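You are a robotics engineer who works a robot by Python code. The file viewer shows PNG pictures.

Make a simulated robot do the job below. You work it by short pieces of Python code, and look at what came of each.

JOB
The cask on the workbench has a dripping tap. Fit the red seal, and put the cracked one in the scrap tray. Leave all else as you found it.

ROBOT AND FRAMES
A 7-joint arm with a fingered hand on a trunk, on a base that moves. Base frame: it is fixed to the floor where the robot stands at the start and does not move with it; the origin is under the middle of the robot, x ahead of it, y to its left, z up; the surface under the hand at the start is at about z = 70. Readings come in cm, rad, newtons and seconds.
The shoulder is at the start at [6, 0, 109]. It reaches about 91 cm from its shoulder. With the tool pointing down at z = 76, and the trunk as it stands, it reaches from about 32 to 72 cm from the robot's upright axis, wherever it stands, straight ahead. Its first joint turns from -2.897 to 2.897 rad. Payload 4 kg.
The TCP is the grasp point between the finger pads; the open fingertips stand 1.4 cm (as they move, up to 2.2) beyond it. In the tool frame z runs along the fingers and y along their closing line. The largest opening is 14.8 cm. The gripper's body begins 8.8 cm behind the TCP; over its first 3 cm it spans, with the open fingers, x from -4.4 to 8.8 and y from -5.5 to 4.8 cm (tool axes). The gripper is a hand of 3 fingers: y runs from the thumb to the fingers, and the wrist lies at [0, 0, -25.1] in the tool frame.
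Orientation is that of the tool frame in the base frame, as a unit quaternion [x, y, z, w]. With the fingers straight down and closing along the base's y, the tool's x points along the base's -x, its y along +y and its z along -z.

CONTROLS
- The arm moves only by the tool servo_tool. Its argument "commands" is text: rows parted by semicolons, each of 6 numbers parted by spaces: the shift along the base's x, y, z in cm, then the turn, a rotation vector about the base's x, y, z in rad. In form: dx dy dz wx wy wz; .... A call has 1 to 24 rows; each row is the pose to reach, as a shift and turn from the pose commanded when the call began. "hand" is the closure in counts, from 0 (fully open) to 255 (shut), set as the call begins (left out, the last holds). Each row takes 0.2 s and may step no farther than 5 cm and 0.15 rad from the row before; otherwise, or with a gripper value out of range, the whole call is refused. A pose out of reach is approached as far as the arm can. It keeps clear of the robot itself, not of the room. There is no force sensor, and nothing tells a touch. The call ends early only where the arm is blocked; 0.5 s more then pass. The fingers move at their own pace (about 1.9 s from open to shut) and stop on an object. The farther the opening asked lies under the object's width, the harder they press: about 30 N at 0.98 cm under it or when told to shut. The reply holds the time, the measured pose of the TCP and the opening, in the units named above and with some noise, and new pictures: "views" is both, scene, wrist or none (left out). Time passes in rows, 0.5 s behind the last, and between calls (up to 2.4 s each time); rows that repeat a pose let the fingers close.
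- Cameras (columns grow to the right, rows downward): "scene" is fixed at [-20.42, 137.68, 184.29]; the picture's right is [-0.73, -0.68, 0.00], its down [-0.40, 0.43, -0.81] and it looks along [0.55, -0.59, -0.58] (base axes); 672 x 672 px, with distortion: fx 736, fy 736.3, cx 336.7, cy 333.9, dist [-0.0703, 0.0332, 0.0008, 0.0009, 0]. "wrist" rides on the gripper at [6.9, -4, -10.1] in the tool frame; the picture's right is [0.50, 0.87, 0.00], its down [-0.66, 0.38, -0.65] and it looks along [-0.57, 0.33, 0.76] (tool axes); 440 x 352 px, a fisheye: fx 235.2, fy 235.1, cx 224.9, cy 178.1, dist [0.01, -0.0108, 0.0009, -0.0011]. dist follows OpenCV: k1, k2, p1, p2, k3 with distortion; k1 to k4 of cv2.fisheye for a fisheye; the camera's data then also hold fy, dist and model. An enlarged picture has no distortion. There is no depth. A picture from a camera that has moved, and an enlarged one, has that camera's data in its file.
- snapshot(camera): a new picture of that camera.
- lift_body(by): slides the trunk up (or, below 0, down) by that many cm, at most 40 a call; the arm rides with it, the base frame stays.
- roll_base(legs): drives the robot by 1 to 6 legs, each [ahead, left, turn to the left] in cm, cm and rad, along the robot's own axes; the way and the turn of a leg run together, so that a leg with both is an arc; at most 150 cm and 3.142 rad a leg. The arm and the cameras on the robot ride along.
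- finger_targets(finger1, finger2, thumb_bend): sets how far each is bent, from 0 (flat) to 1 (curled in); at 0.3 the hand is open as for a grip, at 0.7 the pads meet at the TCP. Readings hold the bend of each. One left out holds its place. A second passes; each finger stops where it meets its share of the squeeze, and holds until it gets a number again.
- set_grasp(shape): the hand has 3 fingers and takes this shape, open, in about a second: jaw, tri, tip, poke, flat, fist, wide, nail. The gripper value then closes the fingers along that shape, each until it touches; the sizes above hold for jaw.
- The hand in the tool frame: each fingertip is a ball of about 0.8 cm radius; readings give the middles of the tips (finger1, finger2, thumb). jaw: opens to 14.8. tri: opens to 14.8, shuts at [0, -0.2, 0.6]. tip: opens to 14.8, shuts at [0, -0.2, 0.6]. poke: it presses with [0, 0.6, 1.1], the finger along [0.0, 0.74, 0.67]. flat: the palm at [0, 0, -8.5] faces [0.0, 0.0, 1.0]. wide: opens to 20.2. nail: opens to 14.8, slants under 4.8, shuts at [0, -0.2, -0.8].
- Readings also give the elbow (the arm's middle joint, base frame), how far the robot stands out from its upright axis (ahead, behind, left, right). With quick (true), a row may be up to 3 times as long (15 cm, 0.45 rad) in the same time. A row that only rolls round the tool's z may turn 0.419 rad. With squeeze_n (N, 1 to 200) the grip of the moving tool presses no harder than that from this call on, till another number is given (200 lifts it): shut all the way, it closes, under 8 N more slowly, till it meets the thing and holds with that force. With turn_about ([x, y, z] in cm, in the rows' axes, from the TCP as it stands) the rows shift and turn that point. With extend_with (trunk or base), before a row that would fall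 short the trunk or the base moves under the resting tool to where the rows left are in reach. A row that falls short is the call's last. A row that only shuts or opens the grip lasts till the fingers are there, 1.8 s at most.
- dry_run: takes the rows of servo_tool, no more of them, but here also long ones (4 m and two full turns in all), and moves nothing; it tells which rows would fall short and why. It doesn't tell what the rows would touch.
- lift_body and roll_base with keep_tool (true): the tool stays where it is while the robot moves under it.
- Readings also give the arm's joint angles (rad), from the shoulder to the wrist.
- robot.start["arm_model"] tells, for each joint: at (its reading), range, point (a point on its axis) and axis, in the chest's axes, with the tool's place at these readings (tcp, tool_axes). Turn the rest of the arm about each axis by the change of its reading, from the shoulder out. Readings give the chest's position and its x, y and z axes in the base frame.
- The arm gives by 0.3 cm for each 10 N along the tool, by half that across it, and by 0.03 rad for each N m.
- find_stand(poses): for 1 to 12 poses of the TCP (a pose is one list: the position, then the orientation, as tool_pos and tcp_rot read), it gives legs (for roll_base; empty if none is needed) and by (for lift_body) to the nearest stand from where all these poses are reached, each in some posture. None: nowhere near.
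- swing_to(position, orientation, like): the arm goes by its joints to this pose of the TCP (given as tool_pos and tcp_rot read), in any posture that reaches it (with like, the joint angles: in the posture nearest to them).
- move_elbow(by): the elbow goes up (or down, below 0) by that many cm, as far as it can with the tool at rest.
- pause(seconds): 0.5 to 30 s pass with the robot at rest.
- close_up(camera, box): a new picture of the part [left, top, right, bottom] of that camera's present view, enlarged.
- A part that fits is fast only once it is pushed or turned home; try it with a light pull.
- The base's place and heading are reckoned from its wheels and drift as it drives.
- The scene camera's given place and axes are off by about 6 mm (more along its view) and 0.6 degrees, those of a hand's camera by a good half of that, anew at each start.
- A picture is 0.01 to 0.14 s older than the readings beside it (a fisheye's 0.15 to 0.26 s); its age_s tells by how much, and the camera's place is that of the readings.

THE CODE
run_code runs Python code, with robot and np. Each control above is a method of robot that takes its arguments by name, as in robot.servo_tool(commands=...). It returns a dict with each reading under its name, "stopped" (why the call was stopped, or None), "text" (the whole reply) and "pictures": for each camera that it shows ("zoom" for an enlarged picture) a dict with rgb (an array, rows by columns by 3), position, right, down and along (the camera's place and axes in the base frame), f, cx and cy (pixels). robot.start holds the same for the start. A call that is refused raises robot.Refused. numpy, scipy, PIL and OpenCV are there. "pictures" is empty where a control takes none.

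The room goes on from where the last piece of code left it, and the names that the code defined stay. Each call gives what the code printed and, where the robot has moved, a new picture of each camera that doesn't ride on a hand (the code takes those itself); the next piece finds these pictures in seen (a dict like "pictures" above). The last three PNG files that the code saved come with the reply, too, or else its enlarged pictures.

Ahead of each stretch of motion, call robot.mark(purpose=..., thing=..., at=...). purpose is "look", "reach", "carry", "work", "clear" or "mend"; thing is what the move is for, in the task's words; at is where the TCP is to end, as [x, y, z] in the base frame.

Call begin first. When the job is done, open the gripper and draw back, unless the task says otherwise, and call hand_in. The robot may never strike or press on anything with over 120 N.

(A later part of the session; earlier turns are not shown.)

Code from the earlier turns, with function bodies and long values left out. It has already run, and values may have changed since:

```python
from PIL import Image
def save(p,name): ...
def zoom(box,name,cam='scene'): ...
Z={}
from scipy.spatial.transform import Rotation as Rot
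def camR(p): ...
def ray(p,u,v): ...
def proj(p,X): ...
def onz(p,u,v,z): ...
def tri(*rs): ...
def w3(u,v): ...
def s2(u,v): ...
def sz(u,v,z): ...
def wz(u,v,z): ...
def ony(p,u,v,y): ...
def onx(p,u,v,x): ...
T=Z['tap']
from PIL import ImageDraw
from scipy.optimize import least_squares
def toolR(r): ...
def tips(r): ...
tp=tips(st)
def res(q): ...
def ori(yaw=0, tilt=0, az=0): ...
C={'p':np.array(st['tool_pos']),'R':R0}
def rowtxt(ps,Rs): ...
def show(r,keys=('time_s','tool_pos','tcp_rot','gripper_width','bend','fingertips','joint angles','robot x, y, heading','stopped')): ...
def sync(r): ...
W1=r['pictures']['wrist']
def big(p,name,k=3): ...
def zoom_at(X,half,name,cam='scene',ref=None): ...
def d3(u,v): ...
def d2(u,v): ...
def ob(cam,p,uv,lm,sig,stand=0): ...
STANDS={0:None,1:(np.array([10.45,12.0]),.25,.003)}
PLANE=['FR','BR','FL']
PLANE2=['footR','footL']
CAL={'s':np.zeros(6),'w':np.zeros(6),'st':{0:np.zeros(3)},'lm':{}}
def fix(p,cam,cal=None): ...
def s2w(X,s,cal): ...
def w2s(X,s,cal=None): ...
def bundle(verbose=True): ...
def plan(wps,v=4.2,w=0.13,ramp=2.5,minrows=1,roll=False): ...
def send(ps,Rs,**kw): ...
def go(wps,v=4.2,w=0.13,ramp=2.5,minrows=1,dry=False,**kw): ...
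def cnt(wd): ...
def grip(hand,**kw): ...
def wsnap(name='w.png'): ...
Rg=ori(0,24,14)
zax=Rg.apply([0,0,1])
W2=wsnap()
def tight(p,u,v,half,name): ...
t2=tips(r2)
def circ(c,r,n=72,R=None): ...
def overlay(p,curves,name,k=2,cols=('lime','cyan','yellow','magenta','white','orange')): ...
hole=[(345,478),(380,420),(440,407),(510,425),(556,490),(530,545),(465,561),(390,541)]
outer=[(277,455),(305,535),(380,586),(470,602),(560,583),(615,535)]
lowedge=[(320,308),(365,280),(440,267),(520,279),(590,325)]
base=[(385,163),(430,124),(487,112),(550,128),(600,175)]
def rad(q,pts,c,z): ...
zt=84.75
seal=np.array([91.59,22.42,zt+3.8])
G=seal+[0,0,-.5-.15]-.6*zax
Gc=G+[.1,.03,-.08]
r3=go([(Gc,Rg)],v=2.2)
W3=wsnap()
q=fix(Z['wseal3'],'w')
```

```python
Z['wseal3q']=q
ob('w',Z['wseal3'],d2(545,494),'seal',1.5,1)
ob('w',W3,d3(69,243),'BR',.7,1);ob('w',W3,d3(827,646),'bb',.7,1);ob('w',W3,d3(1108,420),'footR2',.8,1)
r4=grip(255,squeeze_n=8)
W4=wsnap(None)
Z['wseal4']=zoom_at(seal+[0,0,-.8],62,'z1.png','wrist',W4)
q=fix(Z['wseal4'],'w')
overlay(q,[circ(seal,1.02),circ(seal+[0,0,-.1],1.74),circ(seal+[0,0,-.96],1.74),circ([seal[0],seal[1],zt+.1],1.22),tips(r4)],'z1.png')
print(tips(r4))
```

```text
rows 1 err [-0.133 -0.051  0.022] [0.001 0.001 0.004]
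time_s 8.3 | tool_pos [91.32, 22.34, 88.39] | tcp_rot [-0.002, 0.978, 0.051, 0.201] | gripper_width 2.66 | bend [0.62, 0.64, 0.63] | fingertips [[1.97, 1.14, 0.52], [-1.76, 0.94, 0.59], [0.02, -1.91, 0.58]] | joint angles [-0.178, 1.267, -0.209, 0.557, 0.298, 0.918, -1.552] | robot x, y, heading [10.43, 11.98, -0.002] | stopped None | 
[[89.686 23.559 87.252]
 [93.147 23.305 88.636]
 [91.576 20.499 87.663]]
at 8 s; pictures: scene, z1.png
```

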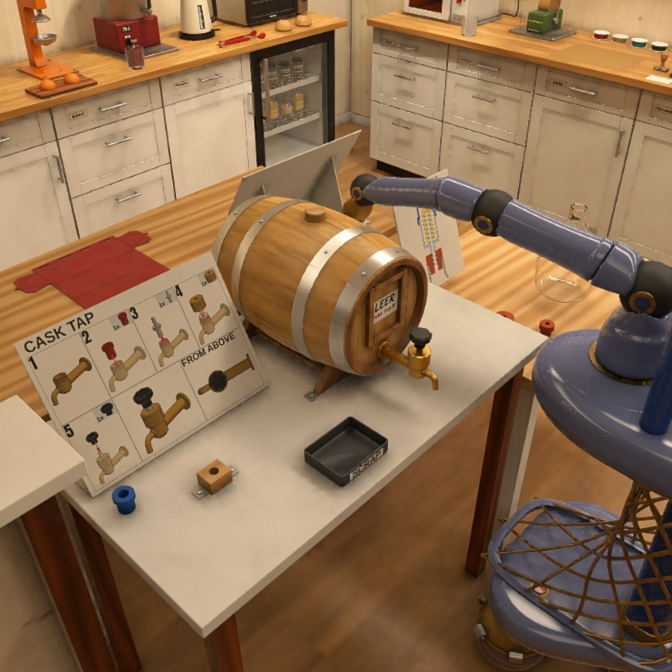

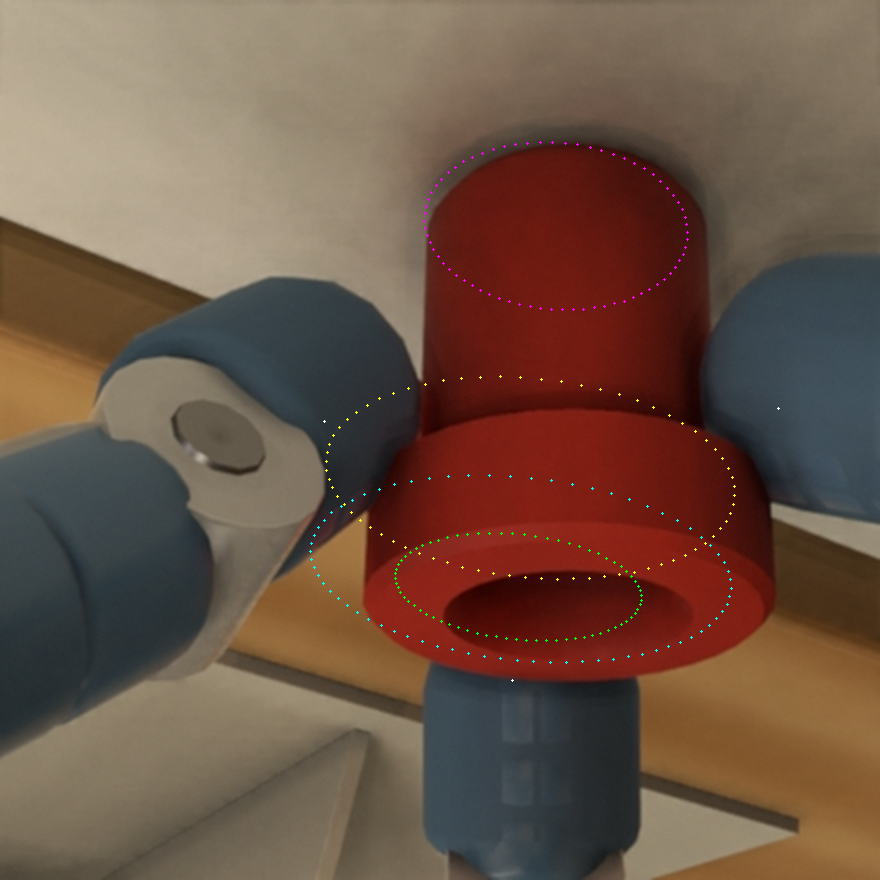

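```python
def axR(a,b): return Rot.from_rotvec([a,b,0]).as_matrix()
def circ_res(q,pts,c,Rm,z,r,k=2):
    # pixel distance from picked points to the projected circle
    P=circ(np.array(c)+Rm@[0,0,z],r,241,Rm); cc=(P-q['position'])@camR(q)
    uv=np.c_[q['cx']+q['f']*cc[:,0]/cc[:,2],q['cy']+q['f']*cc[:,1]/cc[:,2]]; uv=(uv+.5)*k-.5
    out=[]
    a,b=uv[:-1],uv[1:]; ab=b-a
    for p in np.array(pts,float):
        t=np.clip(((p-a)*ab).sum(1)/(ab*ab).sum(1),0,1); d=p-a-t[:,None]*ab; n=np.hypot(*d.T); i=n.argmin()
        out.append(n[i]*np.sign(ab[i,0]*d[i,1]-ab[i,1]*d[i,0]))
    return np.array(out)
v2=dict(hole=hole,outer=outer,low=lowedge,base=base)
v3=dict(hole=[(412,487),(450,449),(520,439),(620,459),(676,510),(630,548),(560,553),(470,535)],outer=[(332,462),(370,525),(460,565),(570,581),(690,568),(755,528)],low=[(365,320),(430,282),(520,268),(630,278),(720,316)],base=[(450,70),(510,25),(580,13),(660,31),(715,78)])
def sealres(q,v,c,Rm,dims):
    H,rh,rf,hf,rs=dims
    return np.concatenate([circ_res(q,v['hole'],c,Rm,0,rh),circ_res(q,v['outer'],c,Rm,-.05,rf-.05),circ_res(q,v['low'],c,Rm,-hf,rf),circ_res(q,v['base'],c,Rm,-H+.1,rs-.03)])
q2=fix(Z['wseal2'],'w');q3=fix(Z['wseal3'],'w')
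s=least_squares(lambda x:np.r_[sealres(q2,v2,x[:3],np.eye(3),x[3:]),sealres(q3,v3,x[:3],np.eye(3),x[3:])],list(seal)+[3.8,1.02,1.74,.96,1.25]); print(s.x,np.abs(s.fun).max(),'base z',s.x[2]-s.x[3])
SD=s.x[3:]
v4=dict(hole=[(444,610),(490,581),(565,571),(650,584),(692,616),(650,646),(570,654),(485,641)],outer=[(366,605),(400,646),(480,673),(570,681),(680,668),(755,632)],low=[(400,455),(480,420),(570,409),(670,421),(740,452)],base=[(437,205),(490,160),(568,144),(645,163),(695,205)])
def fitseal(q,v,c0):
    s=least_squares(lambda x:sealres(q,v,x[:3],axR(*x[3:]),SD),list(c0)+[0,0]); print('fit',s.x,np.abs(s.fun).max())
    return s.x[:3],axR(*s.x[3:])
c4,R4=fitseal(q,v4,seal)
print('axis',R4[:,2],'base centre',c4-SD[0]*R4[:,2])
for t in tips(r4):
    l=R4.T@(t-c4); print(l,np.hypot(l[0],l[1]))
```

```text
[91.592 22.457 88.547  3.962  1.033  1.738  1.026  1.23 ] 8.925938100197083 base z 84.5852367905671
fit [91.535 22.885 88.676 -0.11   0.011] 6.7167542169733
axis [0.011 0.11  0.994] base centre [91.492 22.449 84.739]
[-1.834  0.828 -1.361] 2.0118390396868837
[1.612 0.421 0.024] 1.6661307208459912
[ 0.054 -2.26  -1.27 ] 2.261046266944768
at 8 s; pictures: none, as the robot has not moved
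```

```python
print(q['f'],q3['f'],q2['f'])
for t in list(tips(r4))+[c4]: print(camR(q).T@(t-q['position']))
for t in list(tips(r3)): print(camR(q3).T@(t-q3['position']))
r=robot.snapshot(camera='wrist'); show(r); W4=r['pictures']['wrist']; big(W4,'w.png')
z=tight(W4,238,178,30,'z1.png')
bundle()
```

```text
783.6 822.4 1011.5
[ 2.574 -1.309 12.44 ]
[ 0.546  1.002 14.562]
[-1.041 -1.222 12.606]
[ 0.945  0.379 13.069]
[ 3.874 -1.935 11.999]
[ 0.708  2.334 15.689]
[-2.725 -1.949 12.028]
stopped None | 
scene [ 0.053  0.249  1.155 -0.006 -0.003 -0.003] 
wrist [-0.727 -0.491 -0.078 -0.004 -0.001  0.003] [0.033 0.031 0.096 0.001 0.001 0.003] 
stands {0: array([0., 0., 0.]), 1: array([-0.174,  0.016,  0.001])} zt 84.80598300453954 0.12311963940083875 cost 22.770686613413847
AB [77.94   2.712 73.808] [0.725 0.171 0.937]
BR [94.478  7.128 84.813] [0.194 0.131 0.12 ]
FL [ 36.379 106.083  84.806] [0.5   0.501 0.159]
FR [36.632  6.529 84.781] [0.134 0.147 0.141]
b1 [ 46.411 -13.116  73.78 ] [0.145 0.163 0.278]
b2 [56.321 -8.094 73.795] [0.168 0.148 0.288]
b3 [46.439 -3.218 73.33 ] [0.168 0.141 0.542]
bb [103.227  35.263  85.055] [0.501 0.397 0.258]
footL [61.679 58.095 85.156] [0.41  0.405 0.159]
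footR [61.437 29.111 85.157] [0.189 0.206 0.157]
footR2 [86.501 29.454 85.173] [0.165 0.185 0.131]
riv [ 64.495  39.377 115.009] [1.113 1.656 0.525]
seal [91.242 22.519 88.571] [0.16  0.116 0.081]
  big w BR [77.333 48.333] [-0.667 -2.274]
at 8 s; pictures: w.png, z1.png
```

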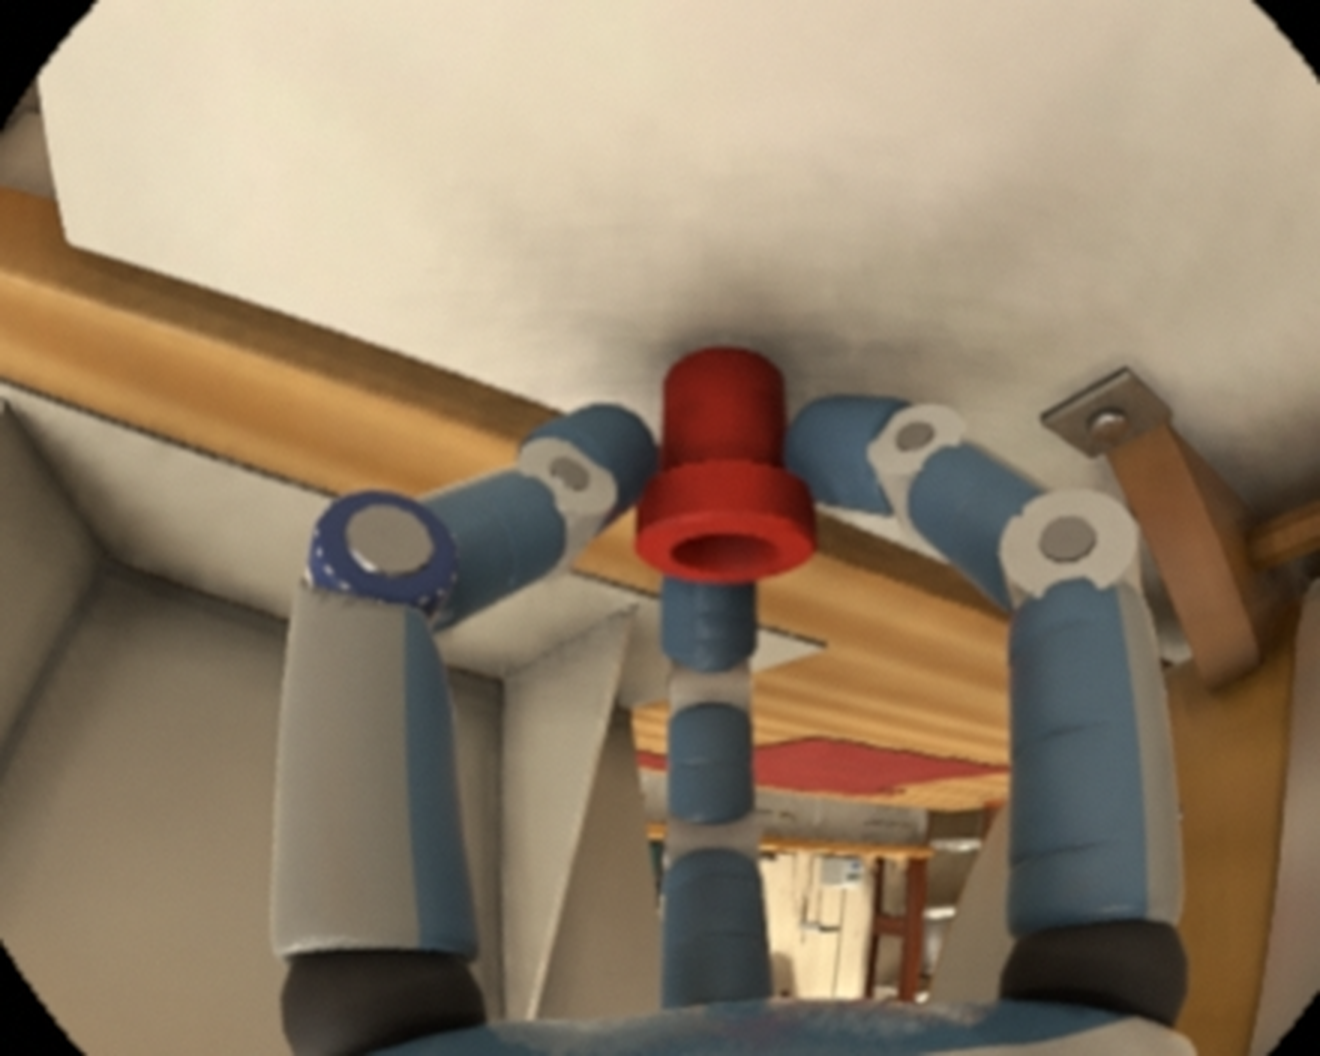

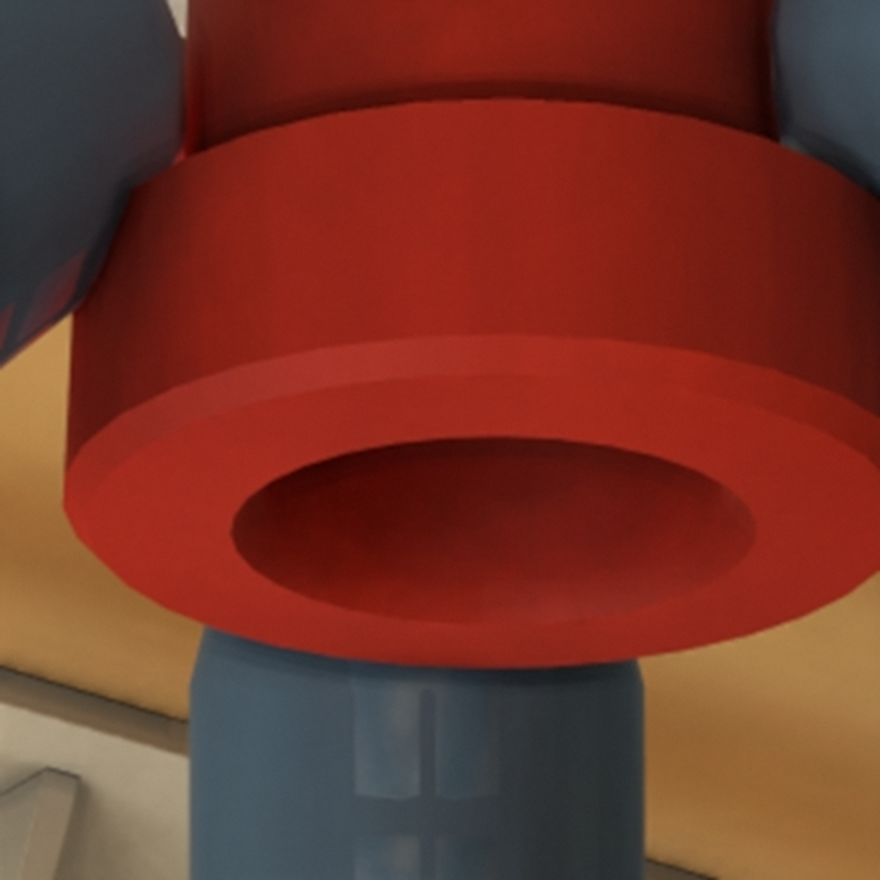

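```python
print('tripod foot',onz(fix(Z['wdome'],'w'),390,340,0))
robot.mark(purpose='carry',thing='red seal',at=[44,79,88.6])
Rup=Rot.from_rotvec(np.cross(R4[:,2],[0,0,1]))*Rg
p0=C['p'].copy()
r5=go([(p0+[-1.3,-.4,2.8],Rg),([80,20,95],Rg),([62,18.5,101],Rup),([46.5,19,109],Rup)],v=3.8,ramp=3.5)
W5=wsnap()
Z['ws5']=zoom_at(np.array(r5['tool_pos'])+[0,0,-1],62,'z1.png','wrist',W5)
Z['ss5']=zoom_at(np.array(r5['tool_pos'])+[0,0,0],45,'z2.png')
```

```text
tripod foot [-50.323 203.143   0.   ]
rows 16 err [-0.04  0.03  0.12] [-0.004 -0.001  0.001]
time_s 12.6 | tool_pos [46.46, 19.03, 109.12] | tcp_rot [0.01, 0.973, 0.102, 0.207] | gripper_width 2.45 | bend [0.65, 0.65, 0.64] | fingertips [[1.52, 0.99, 0.4], [-1.41, 0.93, 0.57], [0.01, -1.7, 0.47]] | joint angles [-0.106, -0.445, 0.005, 2.426, 0.229, 0.731, -1.576] | robot x, y, heading [10.43, 11.98, -0.002] | stopped None |
at 13 s; pictures: scene, w.png, z1.png, z2.png
```

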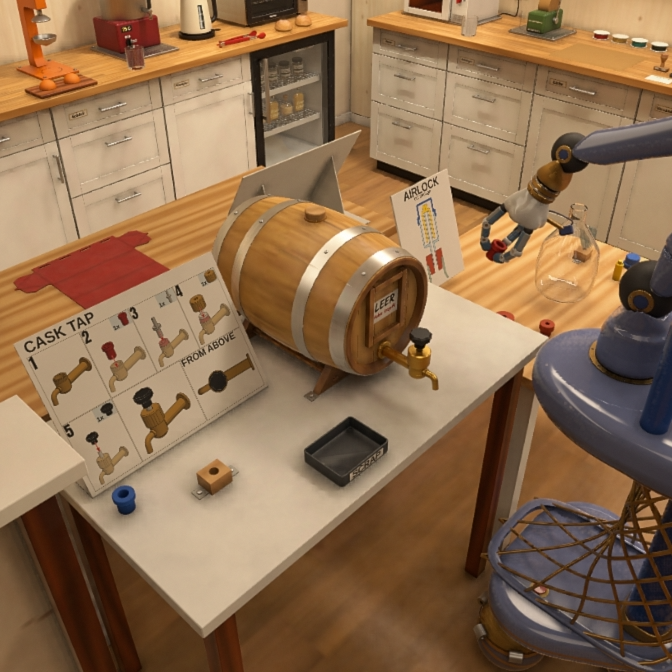

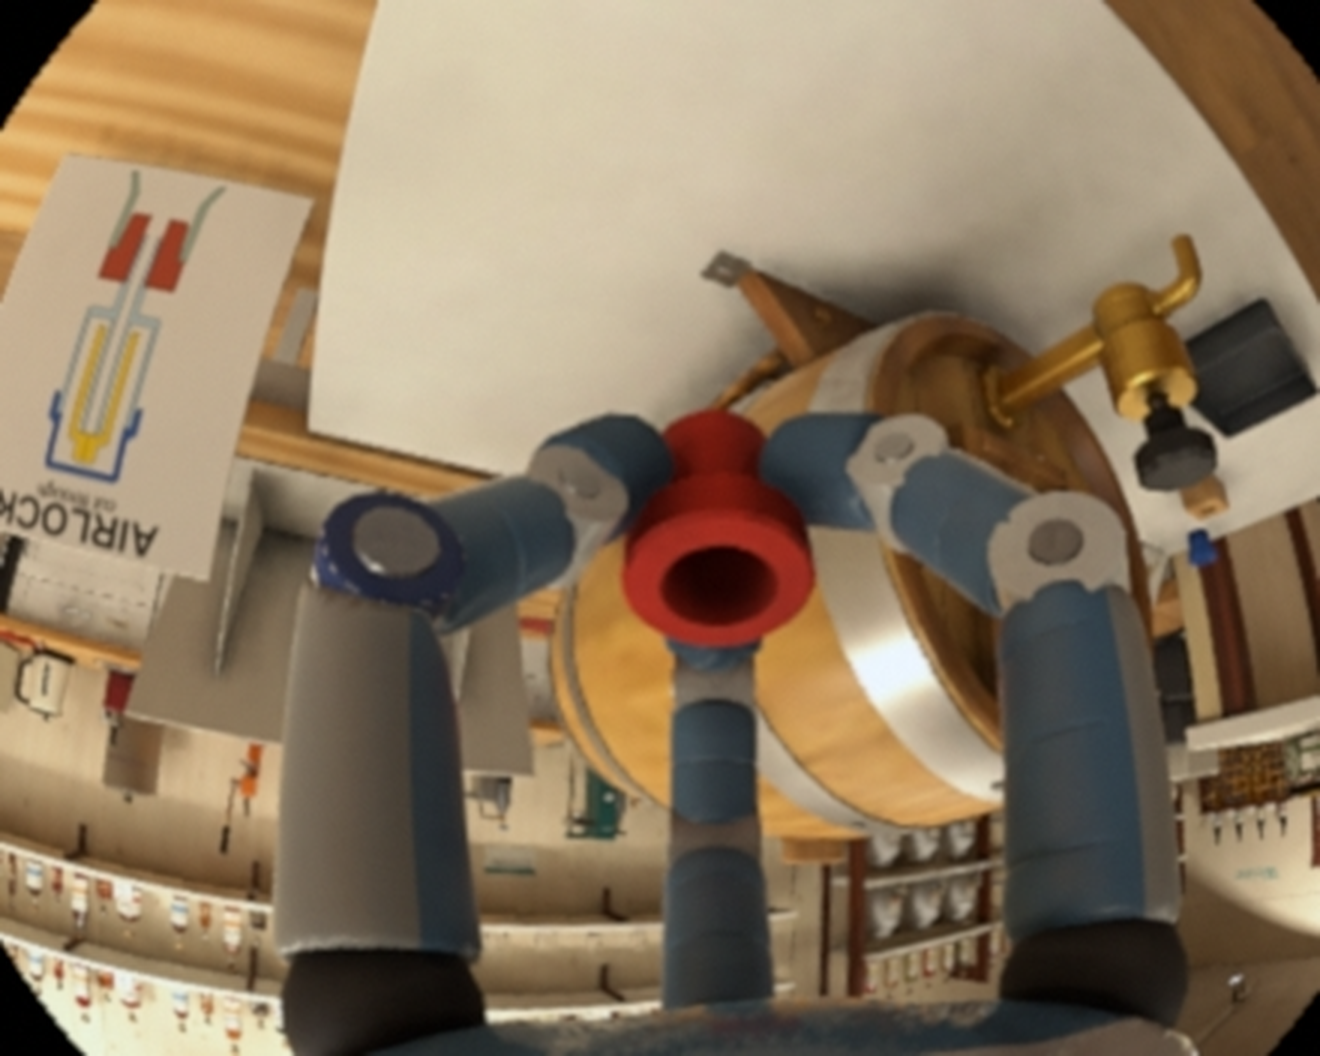

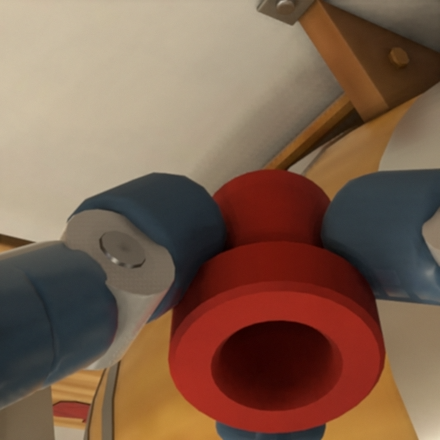

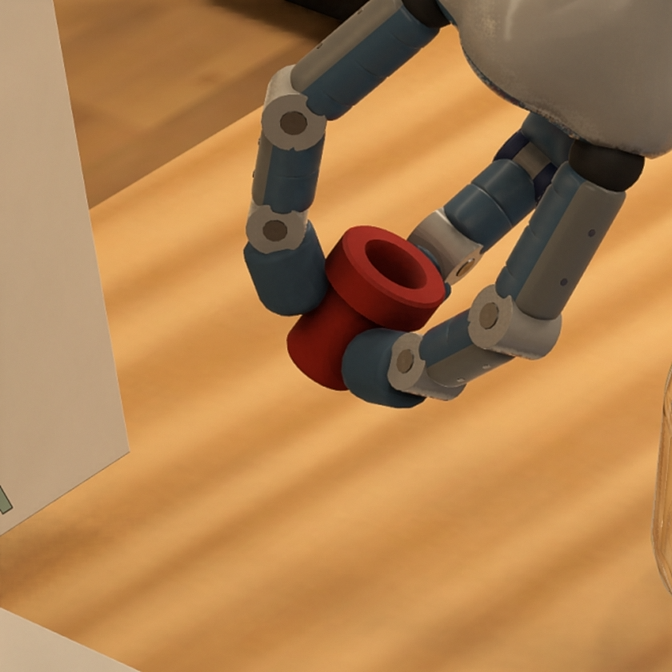

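```python
def z2(box,name,cam):
    z=zoom(box,name,cam); 
    if cam=='wrist': Image.fromarray(z['rgb']).resize((880,880),Image.LANCZOS).save(name)
    return z
Z['ws5']=z2([194,128,284,218],'z1.png','wrist')
Z['wtap5']=z2([325,70,435,180],'z2.png','wrist')
r=robot.pause(seconds=0.5) if False else None
print(tips(r5))
Z['ss5b']=zoom([470,220,526,276],'z3.png')
print([proj(fix(Z['ss5b'],'s'),s2w(t,1,CAL)) for t in tips(r5)])
```

```text
[[ 45.21   20.171 108.354]
 [ 47.958  19.964 109.364]
 [ 46.68   17.458 108.352]]
[array([331.392, 434.131]), array([209.748, 323.433]), array([346.067, 347.592])]
at 13 s; pictures: z1.png, z2.png, z3.png
```

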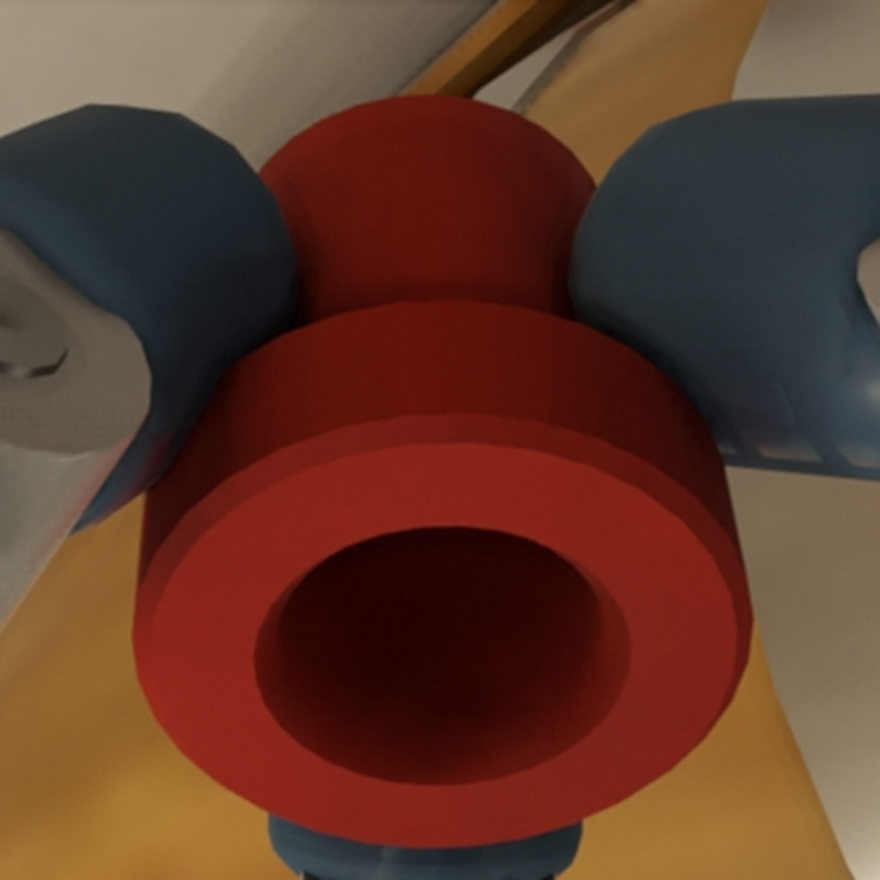

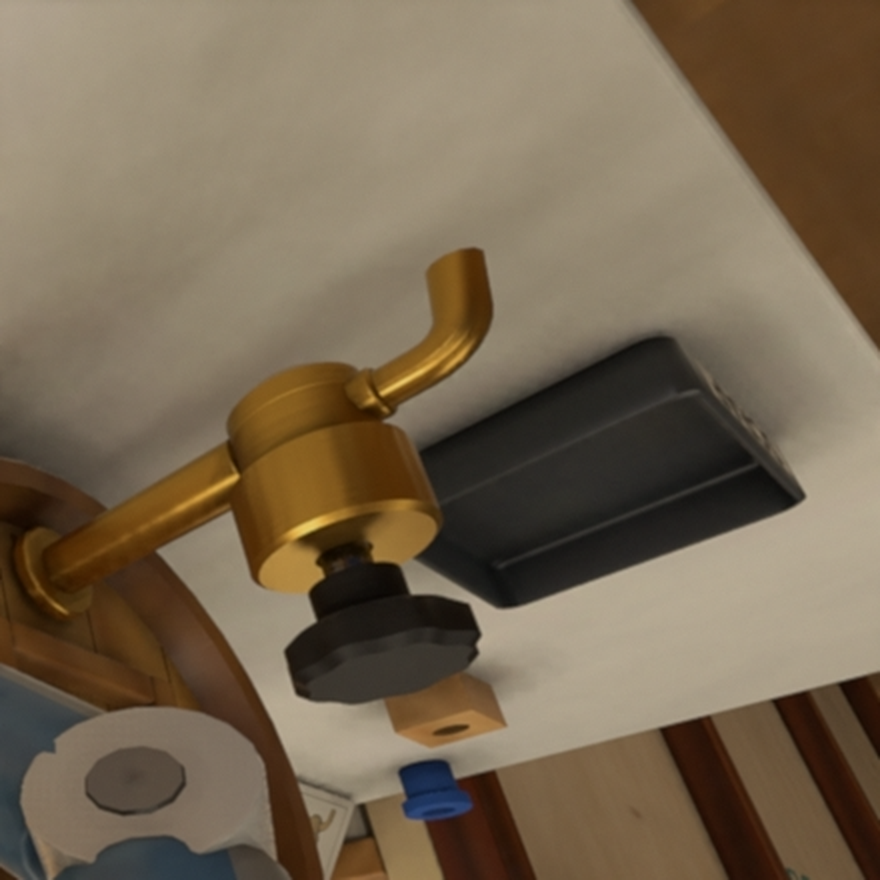

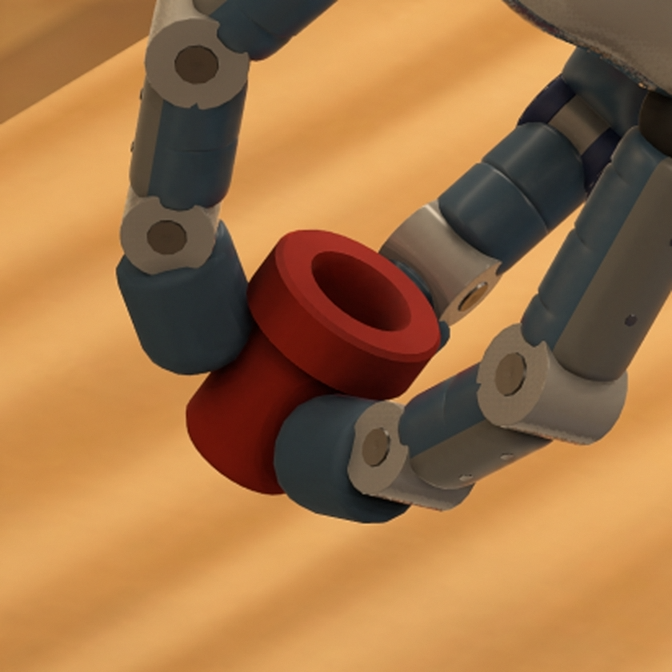

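```python
ob('w',Z['wtap5'],d2(384,668),'knobtop',2.5,1);ob('s',T,(333,170),'knobtop',2)
ob('w',Z['wtap5'],d2(346,553),'nuttop',3,1);ob('s',T,(325,271),'nuttop',2)
ob('w',Z['wtap5'],d2(455,258),'spout',2,1);ob('s',T,(421,503),'spout',2)
ob('w',Z['wtap5'],d2(450,729),'hole',1.5,1);ob('s',Z['blue'],(501,212),'hole',1.5)
ob('w',Z['wtap5'],d2(437,810),'bluetop',1.5,1);ob('s',Z['blue'],(122,307),'bluetop',1.5)
ob('w',W5,d3(309,430),'BR',.7,1);ob('w',W5,d3(725,269),'footR',.7,1);ob('w',W5,d3(313,199),'AB',.7,1)
ob('w',Z['ws5'],d2(442,648),'held5',2,1);ob('s',Z['ss5b'],(361,291),'held5',3)
bundle()
v5=dict(hole=[(255,660),(300,572),(445,526),(580,567),(630,650),(590,735),(440,784),(310,750)],outer=[(133,635),(170,735),(290,822),(430,847),(590,815),(710,730)],low=[(235,361),(335,315),(440,300),(560,315),(660,365)],base=[(270,163),(340,113),(430,96),(520,116),(585,170)])
s5=dict(hole=[(312,268),(335,251),(385,270),(410,312),(390,331),(340,312)],outer=[(290,235),(320,230),(380,252),(420,290),(440,330)],low=[(249,305),(275,345),(325,382),(375,398)],base=[(187,415),(205,458),(245,487),(275,494)])
def sealres_k(q,v,c,Rm,dims,k):
    H,rh,rf,hf,rs=dims
    return np.concatenate([circ_res(q,v['hole'],c,Rm,0,rh,k),circ_res(q,v['outer'],c,Rm,-.05,rf-.05,k),circ_res(q,v['low'],c,Rm,-hf,rf,k),circ_res(q,v['base'],c,Rm,-H+.1,rs-.03,k)])
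qw=fix(Z['ws5'],'w');qs=fix(Z['ss5b'],'s'); Rt=toolR(r5)
c0=w2s(CAL['lm']['held5'],1); a0=np.cross([0,0,1],-Rt[:,2])
def f(x): return np.r_[sealres_k(qw,v5,x[:3],axR(*x[3:5]),x[5:10],2)/3,sealres_k(qs,s5,s2w(x[:3],1,CAL)+camR(qs)@[x[10],x[11],0],axR(*x[3:5]),x[5:10],1)/1.5,x[10:12]/.3]
s=least_squares(f,list(c0)+list(a0[:2])+list(SD*.94)+[0,0]); print(s.x,np.abs(s.fun).max())
c5=s.x[:3];R5=axR(*s.x[3:5]); SD=s.x[5:10]
print('top in tool',Rt.T@(c5-r5['tool_pos']),'axis in tool',Rt.T@R5[:,2])
for t in tips(r5):
    l=R5.T@(t-c5); print(l,np.hypot(l[0],l[1]))
```

```text
scene [ 0.19   0.4    0.863 -0.006 -0.005 -0.005] 
wrist [-0.726 -0.491 -0.07  -0.004 -0.001  0.003] [0.032 0.03  0.088 0.001 0.001 0.002] 
stands {0: array([0., 0., 0.]), 1: array([-0.131,  0.053,  0.001])} zt 84.76919484695682 0.1147401839729606 cost 24.717832134163675
AB [78.64   2.808 72.933] [0.475 0.157 0.552]
BR [94.55   7.136 84.792] [0.175 0.128 0.112]
FL [ 36.102 106.259  84.769] [0.323 0.462 0.152]
FR [36.628  6.535 84.738] [0.123 0.142 0.131]
b1 [ 46.438 -13.123  73.725] [0.133 0.159 0.26 ]
b2 [56.385 -8.096 73.707] [0.153 0.144 0.276]
b3 [46.502 -3.212 73.177] [0.153 0.135 0.523]
bb [103.294  35.282  85.054] [0.496 0.393 0.257]
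bluetop [ 63.496 101.031  88.835] [0.28  0.419 0.258]
footL [61.533 58.276 85.119] [0.318 0.353 0.152]
footR [61.474 29.217 85.101] [0.177 0.177 0.147]
footR2 [86.575 29.497 85.145] [0.149 0.175 0.126]
held5 [ 45.598  18.929 110.312] [0.097 0.085 0.044]
hole [57.036 86.661 88.036] [0.233 0.361 0.223]
knobtop [ 45.813  43.807 100.926] [0.137 0.19  0.117]
nuttop [45.749 43.881 96.968] [0.147 0.202 0.142]
riv [ 64.678  39.61  114.943] [1.112 1.659 0.525]
seal [91.302 22.538 88.567] [0.146 0.108 0.079]
spout [41.19  43.801 89.742] [0.133 0.195 0.144]
  big w BR [77.333 48.333] [-0.599 -2.274]
[ 45.858  18.913 110.343   0.201  -0.391   3.813   0.997   1.664   0.98    1.191   0.149   0.025] 2.820127051958488
top in tool [ 0.052  0.147 -1.359] axis in tool [-0.029  0.002 -1.   ]
[-1.401  0.872 -1.799] 1.6500406942845574
[ 1.531  0.76  -1.885] 1.709283790586473
[ 0.062 -1.845 -1.831] 1.845739143673012
at 13 s; pictures: none, as the robot has not moved
```

```python
robot.mark(purpose='carry',thing='red seal',at=[44,79,87.3])
r6=robot.roll_base(legs=[[-5.4,38,0]]); print(r6['text']); sync(r6)
STANDS[2]=(np.array(r6['robot x, y, heading'][:2]),.8,.01)
W6=wsnap()
Z['ss6']=zoom_at(np.array(r6['tool_pos'])+[0,0,0],28,'z2.png')
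Z['ws6']=z2([194,128,284,218],'z1.png','wrist')
```

```text
time_s: 16.1
tool_pos: [41.27, 57.65, 109.02]
tcp_rot: [0.012, 0.973, 0.102, 0.207]
gripper_width: 2.33
shape: jaw
bend: [0.65, 0.66, 0.64]
fingertips: [[1.69, 0.92, 0.52], [-1.54, 0.8, 0.53], [0.01, -1.7, 0.47]]
joint angles: [-0.106, -0.445, 0.003, 2.426, 0.229, 0.73, -1.578]
elbow: [0.04, 49.6, 141.0]
trunk travel left (down, up): [-52.6, 6.4]
robot x, y, heading: [5.2, 50.9, -0.008]
stands out: [39.8, 34.3, 33.9, 29.8]
chest position: [5.27, 50.81, 109.08]
chest axes: [[1.0, -0.0045, -0.0003], [0.0045, 1.0, 0.0002], [0.0003, -0.0002, 1.0]]
at 16 s; pictures: scene, w.png, z2.png, z1.png
```

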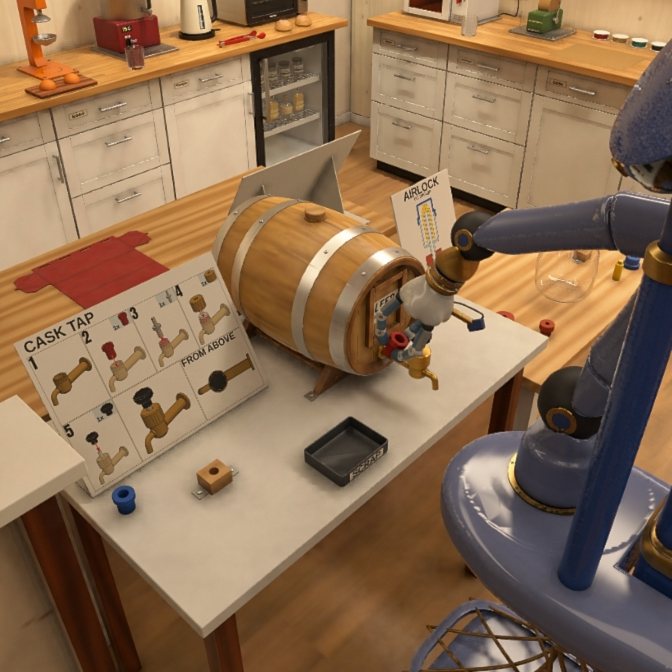

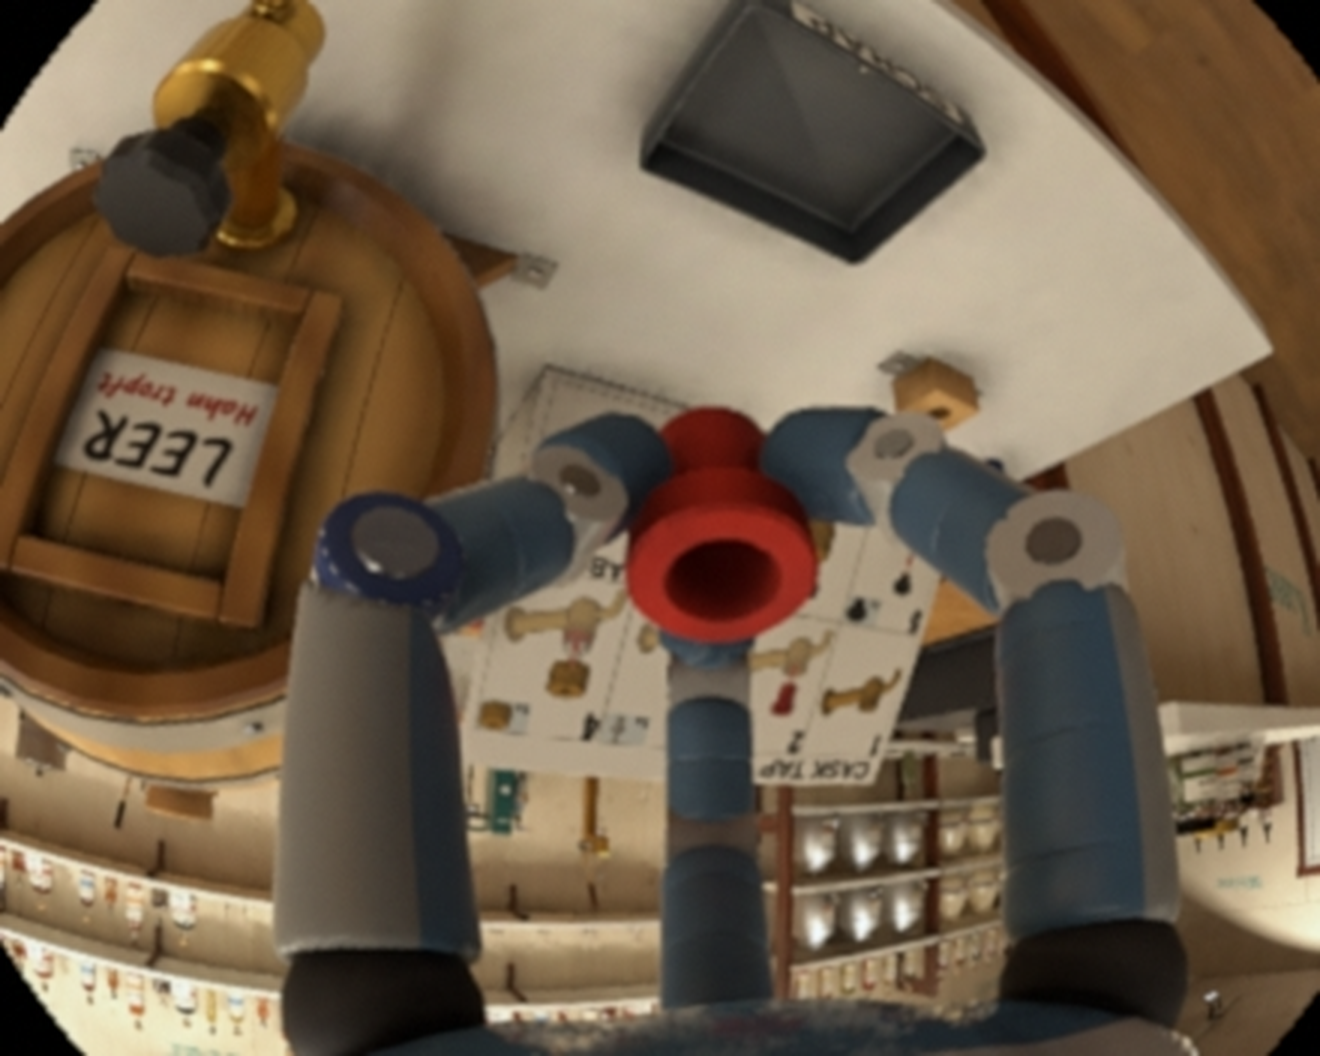

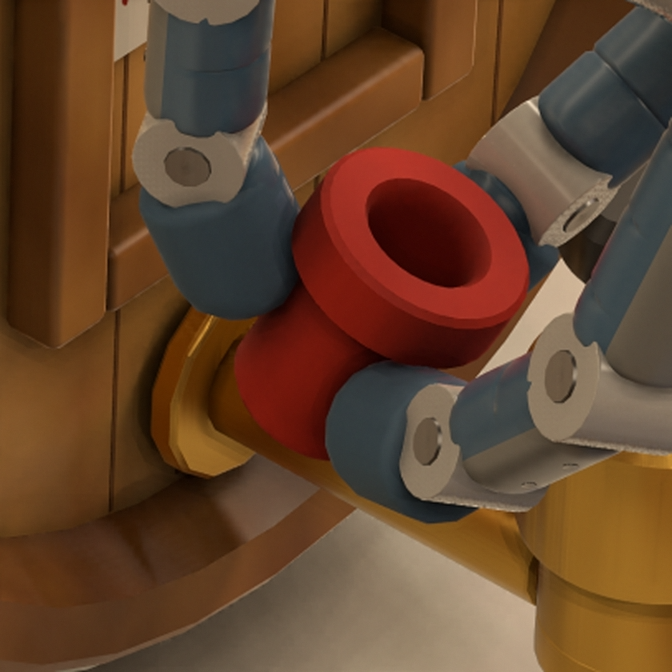

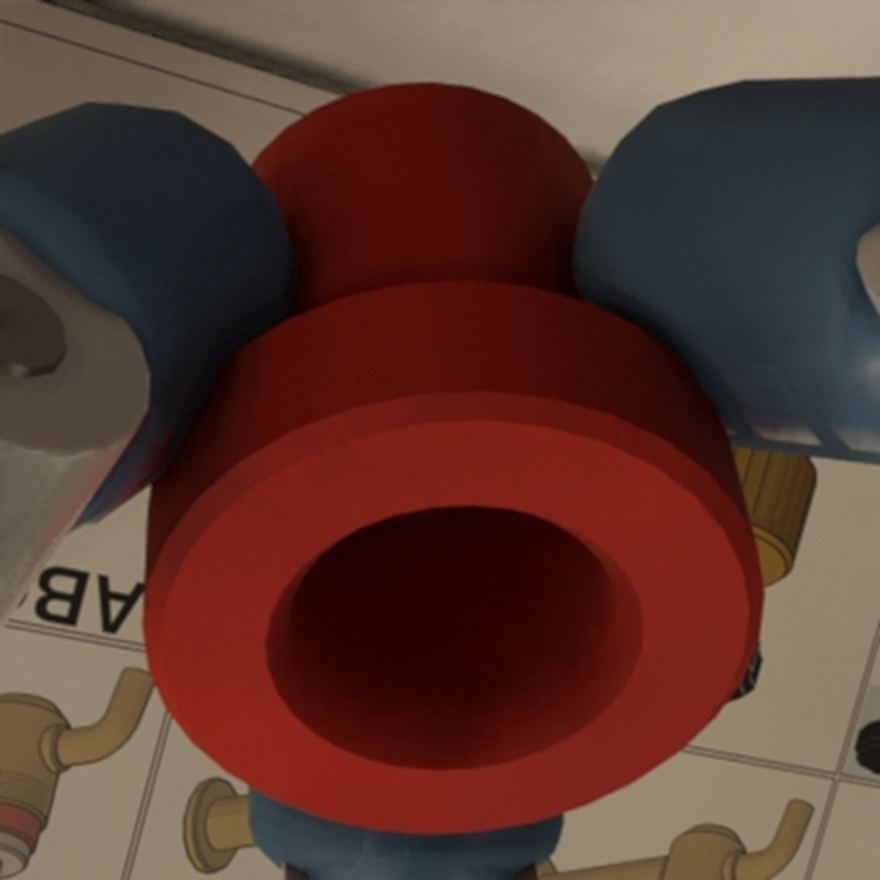

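```python
Z['wtap6']=z2([20,0,130,110],'z1.png','wrist')
Z['wblock6']=z2([280,100,340,160],'z2.png','wrist')
Z['wface6']=z2([0,70,160,230],'z3.png','wrist')
```

```text
at 16 s; pictures: z1.png, z2.png, z3.png
```

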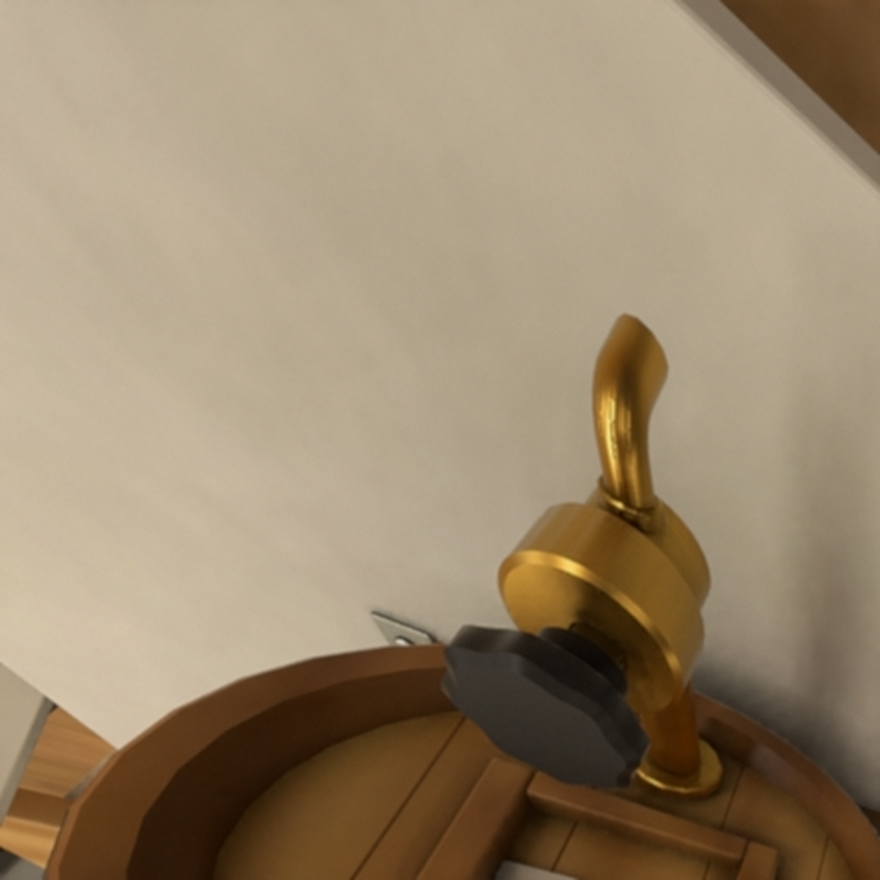

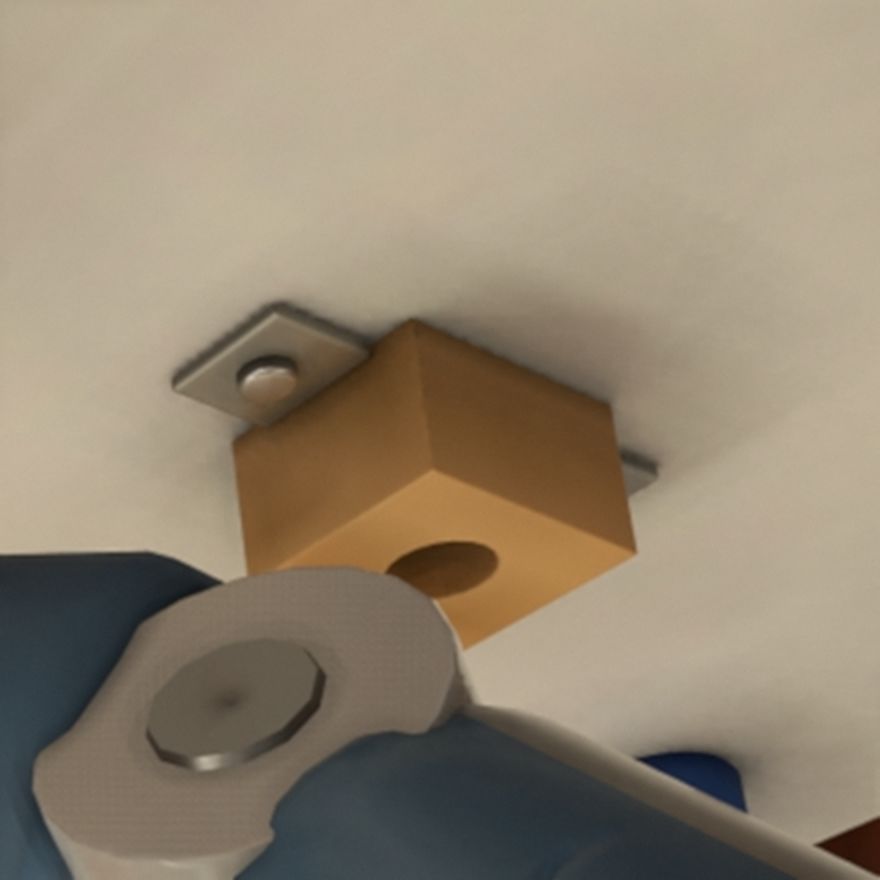

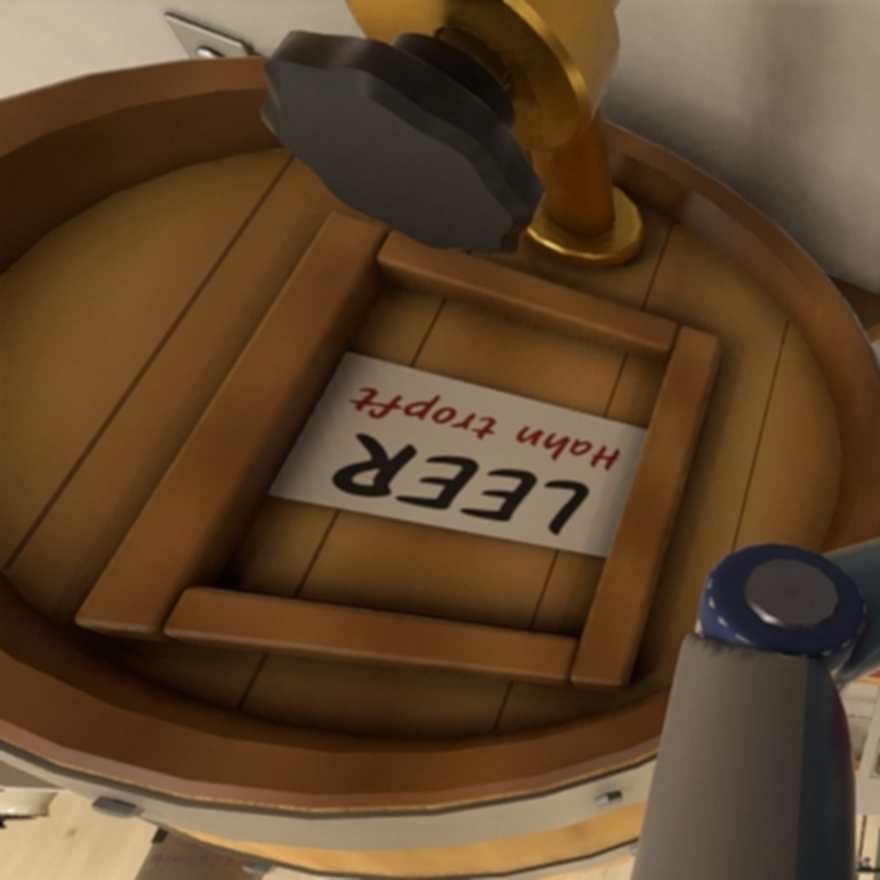

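```python
ob('w',Z['wface6'],d2(394,157),'knobtop',2.5,2)
ob('w',Z['wblock6'],d2(442,569),'hole',1.5,2)
for n,a,b in [('bk1',(435,470),(573,205)),('bk2',(636,551),(488,264)),('bk3',(414,319),(579,253)),('bk4',(609,405),(495,314))]:
    ob('w',Z['wblock6'],d2(*a),n,2,2);ob('s',Z['blue'],b,n,1.5)
PLANE+=['bk3','bk4']
ob('w',W6,d3(1272,350),'FL',.8,2);ob('w',W6,d3(535,268),'footL',.7,2)
ob('w',Z['wface6'],d2(348,352),'lab1',1.5,2);ob('s',Z['face'],(321,338),'lab1',2)
ob('w',Z['wface6'],d2(270,494),'lab2',1.5,2);ob('s',Z['face'],(325,241),'lab2',2)
ob('w',Z['wface6'],d2(713,337),'fr1',2,2);ob('s',Z['face'],(198,503),'fr1',3)
ob('w',Z['wface6'],d2(627,684),'fr2',2,2);ob('s',Z['face'],(207,238),'fr2',3)
ob('w',Z['ws6'],d2(455,630),'held6',2,2);ob('s',Z['ss6'],(429,233),'held6',3)
bundle()
def L(n): return w2s(CAL['lm'][n],2)
for n in ('knobtop','nuttop','hole','fr1','fr2','lab1','FL','FR'): print(n,L(n))
v6=dict(hole=[(267,650),(315,557),(460,506),(590,545),(642,620),(600,718),(445,769),(320,738)],outer=[(144,625),(175,718),(295,808),(430,834),(600,800),(720,712)],low=[(240,347),(345,297),(455,280),(570,294),(670,343)],base=[(262,152),(335,101),(425,83),(515,103),(580,158)])
s6=dict(hole=[(368,207),(400,178),(460,203),(491,258),(462,287),(400,262)],outer=[(340,160),(380,147),(450,170),(505,218),(529,278)],low=[(293,250),(315,305),(370,350),(440,368)],base=[(234,365),(252,412),(290,448),(320,459)])
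qw=fix(Z['ws6'],'w');qs=fix(Z['ss6'],'s'); Rt=toolR(r6); c0=L('held6')
def f(x): return np.r_[sealres_k(qw,v6,x[:3],axR(*x[3:5]),x[5:10],2)/3,sealres_k(qs,s6,s2w(x[:3],2,CAL)+camR(qs)@[x[10],x[11],0],axR(*x[3:5]),x[5:10],1)/1.5,x[10:12]/.3]
s=least_squares(f,list(c0)+list(a0[:2])+list(SD)+[0,0]); print(s.x,np.abs(s.fun).max())
c6=s.x[:3];R6=axR(*s.x[3:5])
print('top in tool',Rt.T@(c6-r6['tool_pos']),'axis in tool',Rt.T@R6[:,2])
```

```text
scene [ 0.079  0.412  0.323 -0.006 -0.005 -0.006] 
wrist [-0.723 -0.487 -0.089 -0.004 -0.001  0.002] [0.031 0.029 0.084 0.001 0.001 0.002] 
stands {0: array([0., 0., 0.]), 1: array([-0.125,  0.066,  0.001]), 2: array([-0.188, -0.26 ,  0.014])} zt 84.85005477054672 0.10276443092586093 cost 40.61533112902541
AB [78.625  2.771 72.986] [0.468 0.145 0.541]
BR [94.516  7.144 84.85 ] [0.17  0.122 0.104]
FL [ 35.977 106.601  84.806] [0.256 0.379 0.136]
FR [36.599  6.512 84.755] [0.125 0.13  0.133]
b1 [ 46.469 -13.214  73.592] [0.131 0.137 0.242]
b2 [56.449 -8.173 73.577] [0.147 0.123 0.262]
b3 [46.518 -3.277 73.151] [0.152 0.112 0.519]
bb [103.282  35.278  85.043] [0.493 0.39  0.257]
bk1 [55.144 84.54  87.936] [0.224 0.29  0.121]
bk2 [55.082 89.183 87.964] [0.232 0.306 0.121]
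bk3 [55.136 84.565 84.967] [0.226 0.291 0.122]
bk4 [55.097 89.231 84.942] [0.234 0.307 0.121]
bluetop [ 63.598 101.318  88.658] [0.26  0.357 0.198]
footL [61.252 58.559 85.16 ] [0.25  0.241 0.139]
footR [61.401 29.132 85.178] [0.165 0.159 0.139]
footR2 [86.523 29.42  85.206] [0.138 0.163 0.118]
fr1 [54.088 49.186 96.19 ] [0.275 0.238 0.237]
fr2 [ 53.963  49.446 109.613] [0.271 0.234 0.17 ]
held5 [ 45.616  18.951 110.306] [0.096 0.085 0.044]
held6 [ 40.162  57.83  110.067] [0.148 0.202 0.053]
hole [57.074 86.917 87.925] [0.223 0.298 0.114]
knobtop [ 45.829  43.798 100.806] [0.132 0.176 0.106]
lab1 [ 54.585  40.383 100.479] [0.262 0.263 0.212]
lab2 [ 54.825  40.256 105.318] [0.238 0.24  0.151]
nuttop [45.771 43.956 96.887] [0.139 0.189 0.132]
riv [ 64.766  39.814 114.854] [1.115 1.663 0.525]
seal [91.286 22.535 88.575] [0.138 0.106 0.077]
spout [41.196 43.866 89.629] [0.127 0.176 0.128]
  big w BR [77.333 48.333] [-0.512 -2.329]
  big s fr2 [207. 238.] [-0.693  3.589]
knobtop [ 45.915  43.477 100.806]
nuttop [45.86  43.637 96.887]
hole [57.774 86.432 87.925]
fr1 [54.251 48.747 96.19 ]
fr2 [ 54.129  49.01  109.613]
lab1 [ 54.622  39.938 100.479]
FL [ 36.958 106.415  84.806]
FR [36.156  6.328 84.755]
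[ 40.421  57.557 110.174   0.184  -0.415   3.763   0.985   1.655   1.003   1.221  -0.047   0.108] 1.807450064029003
top in tool [ 0.308  0.159 -1.393] axis in tool [-0.005  0.016 -1.   ]
at 16 s; pictures: none, as the robot has not moved
```

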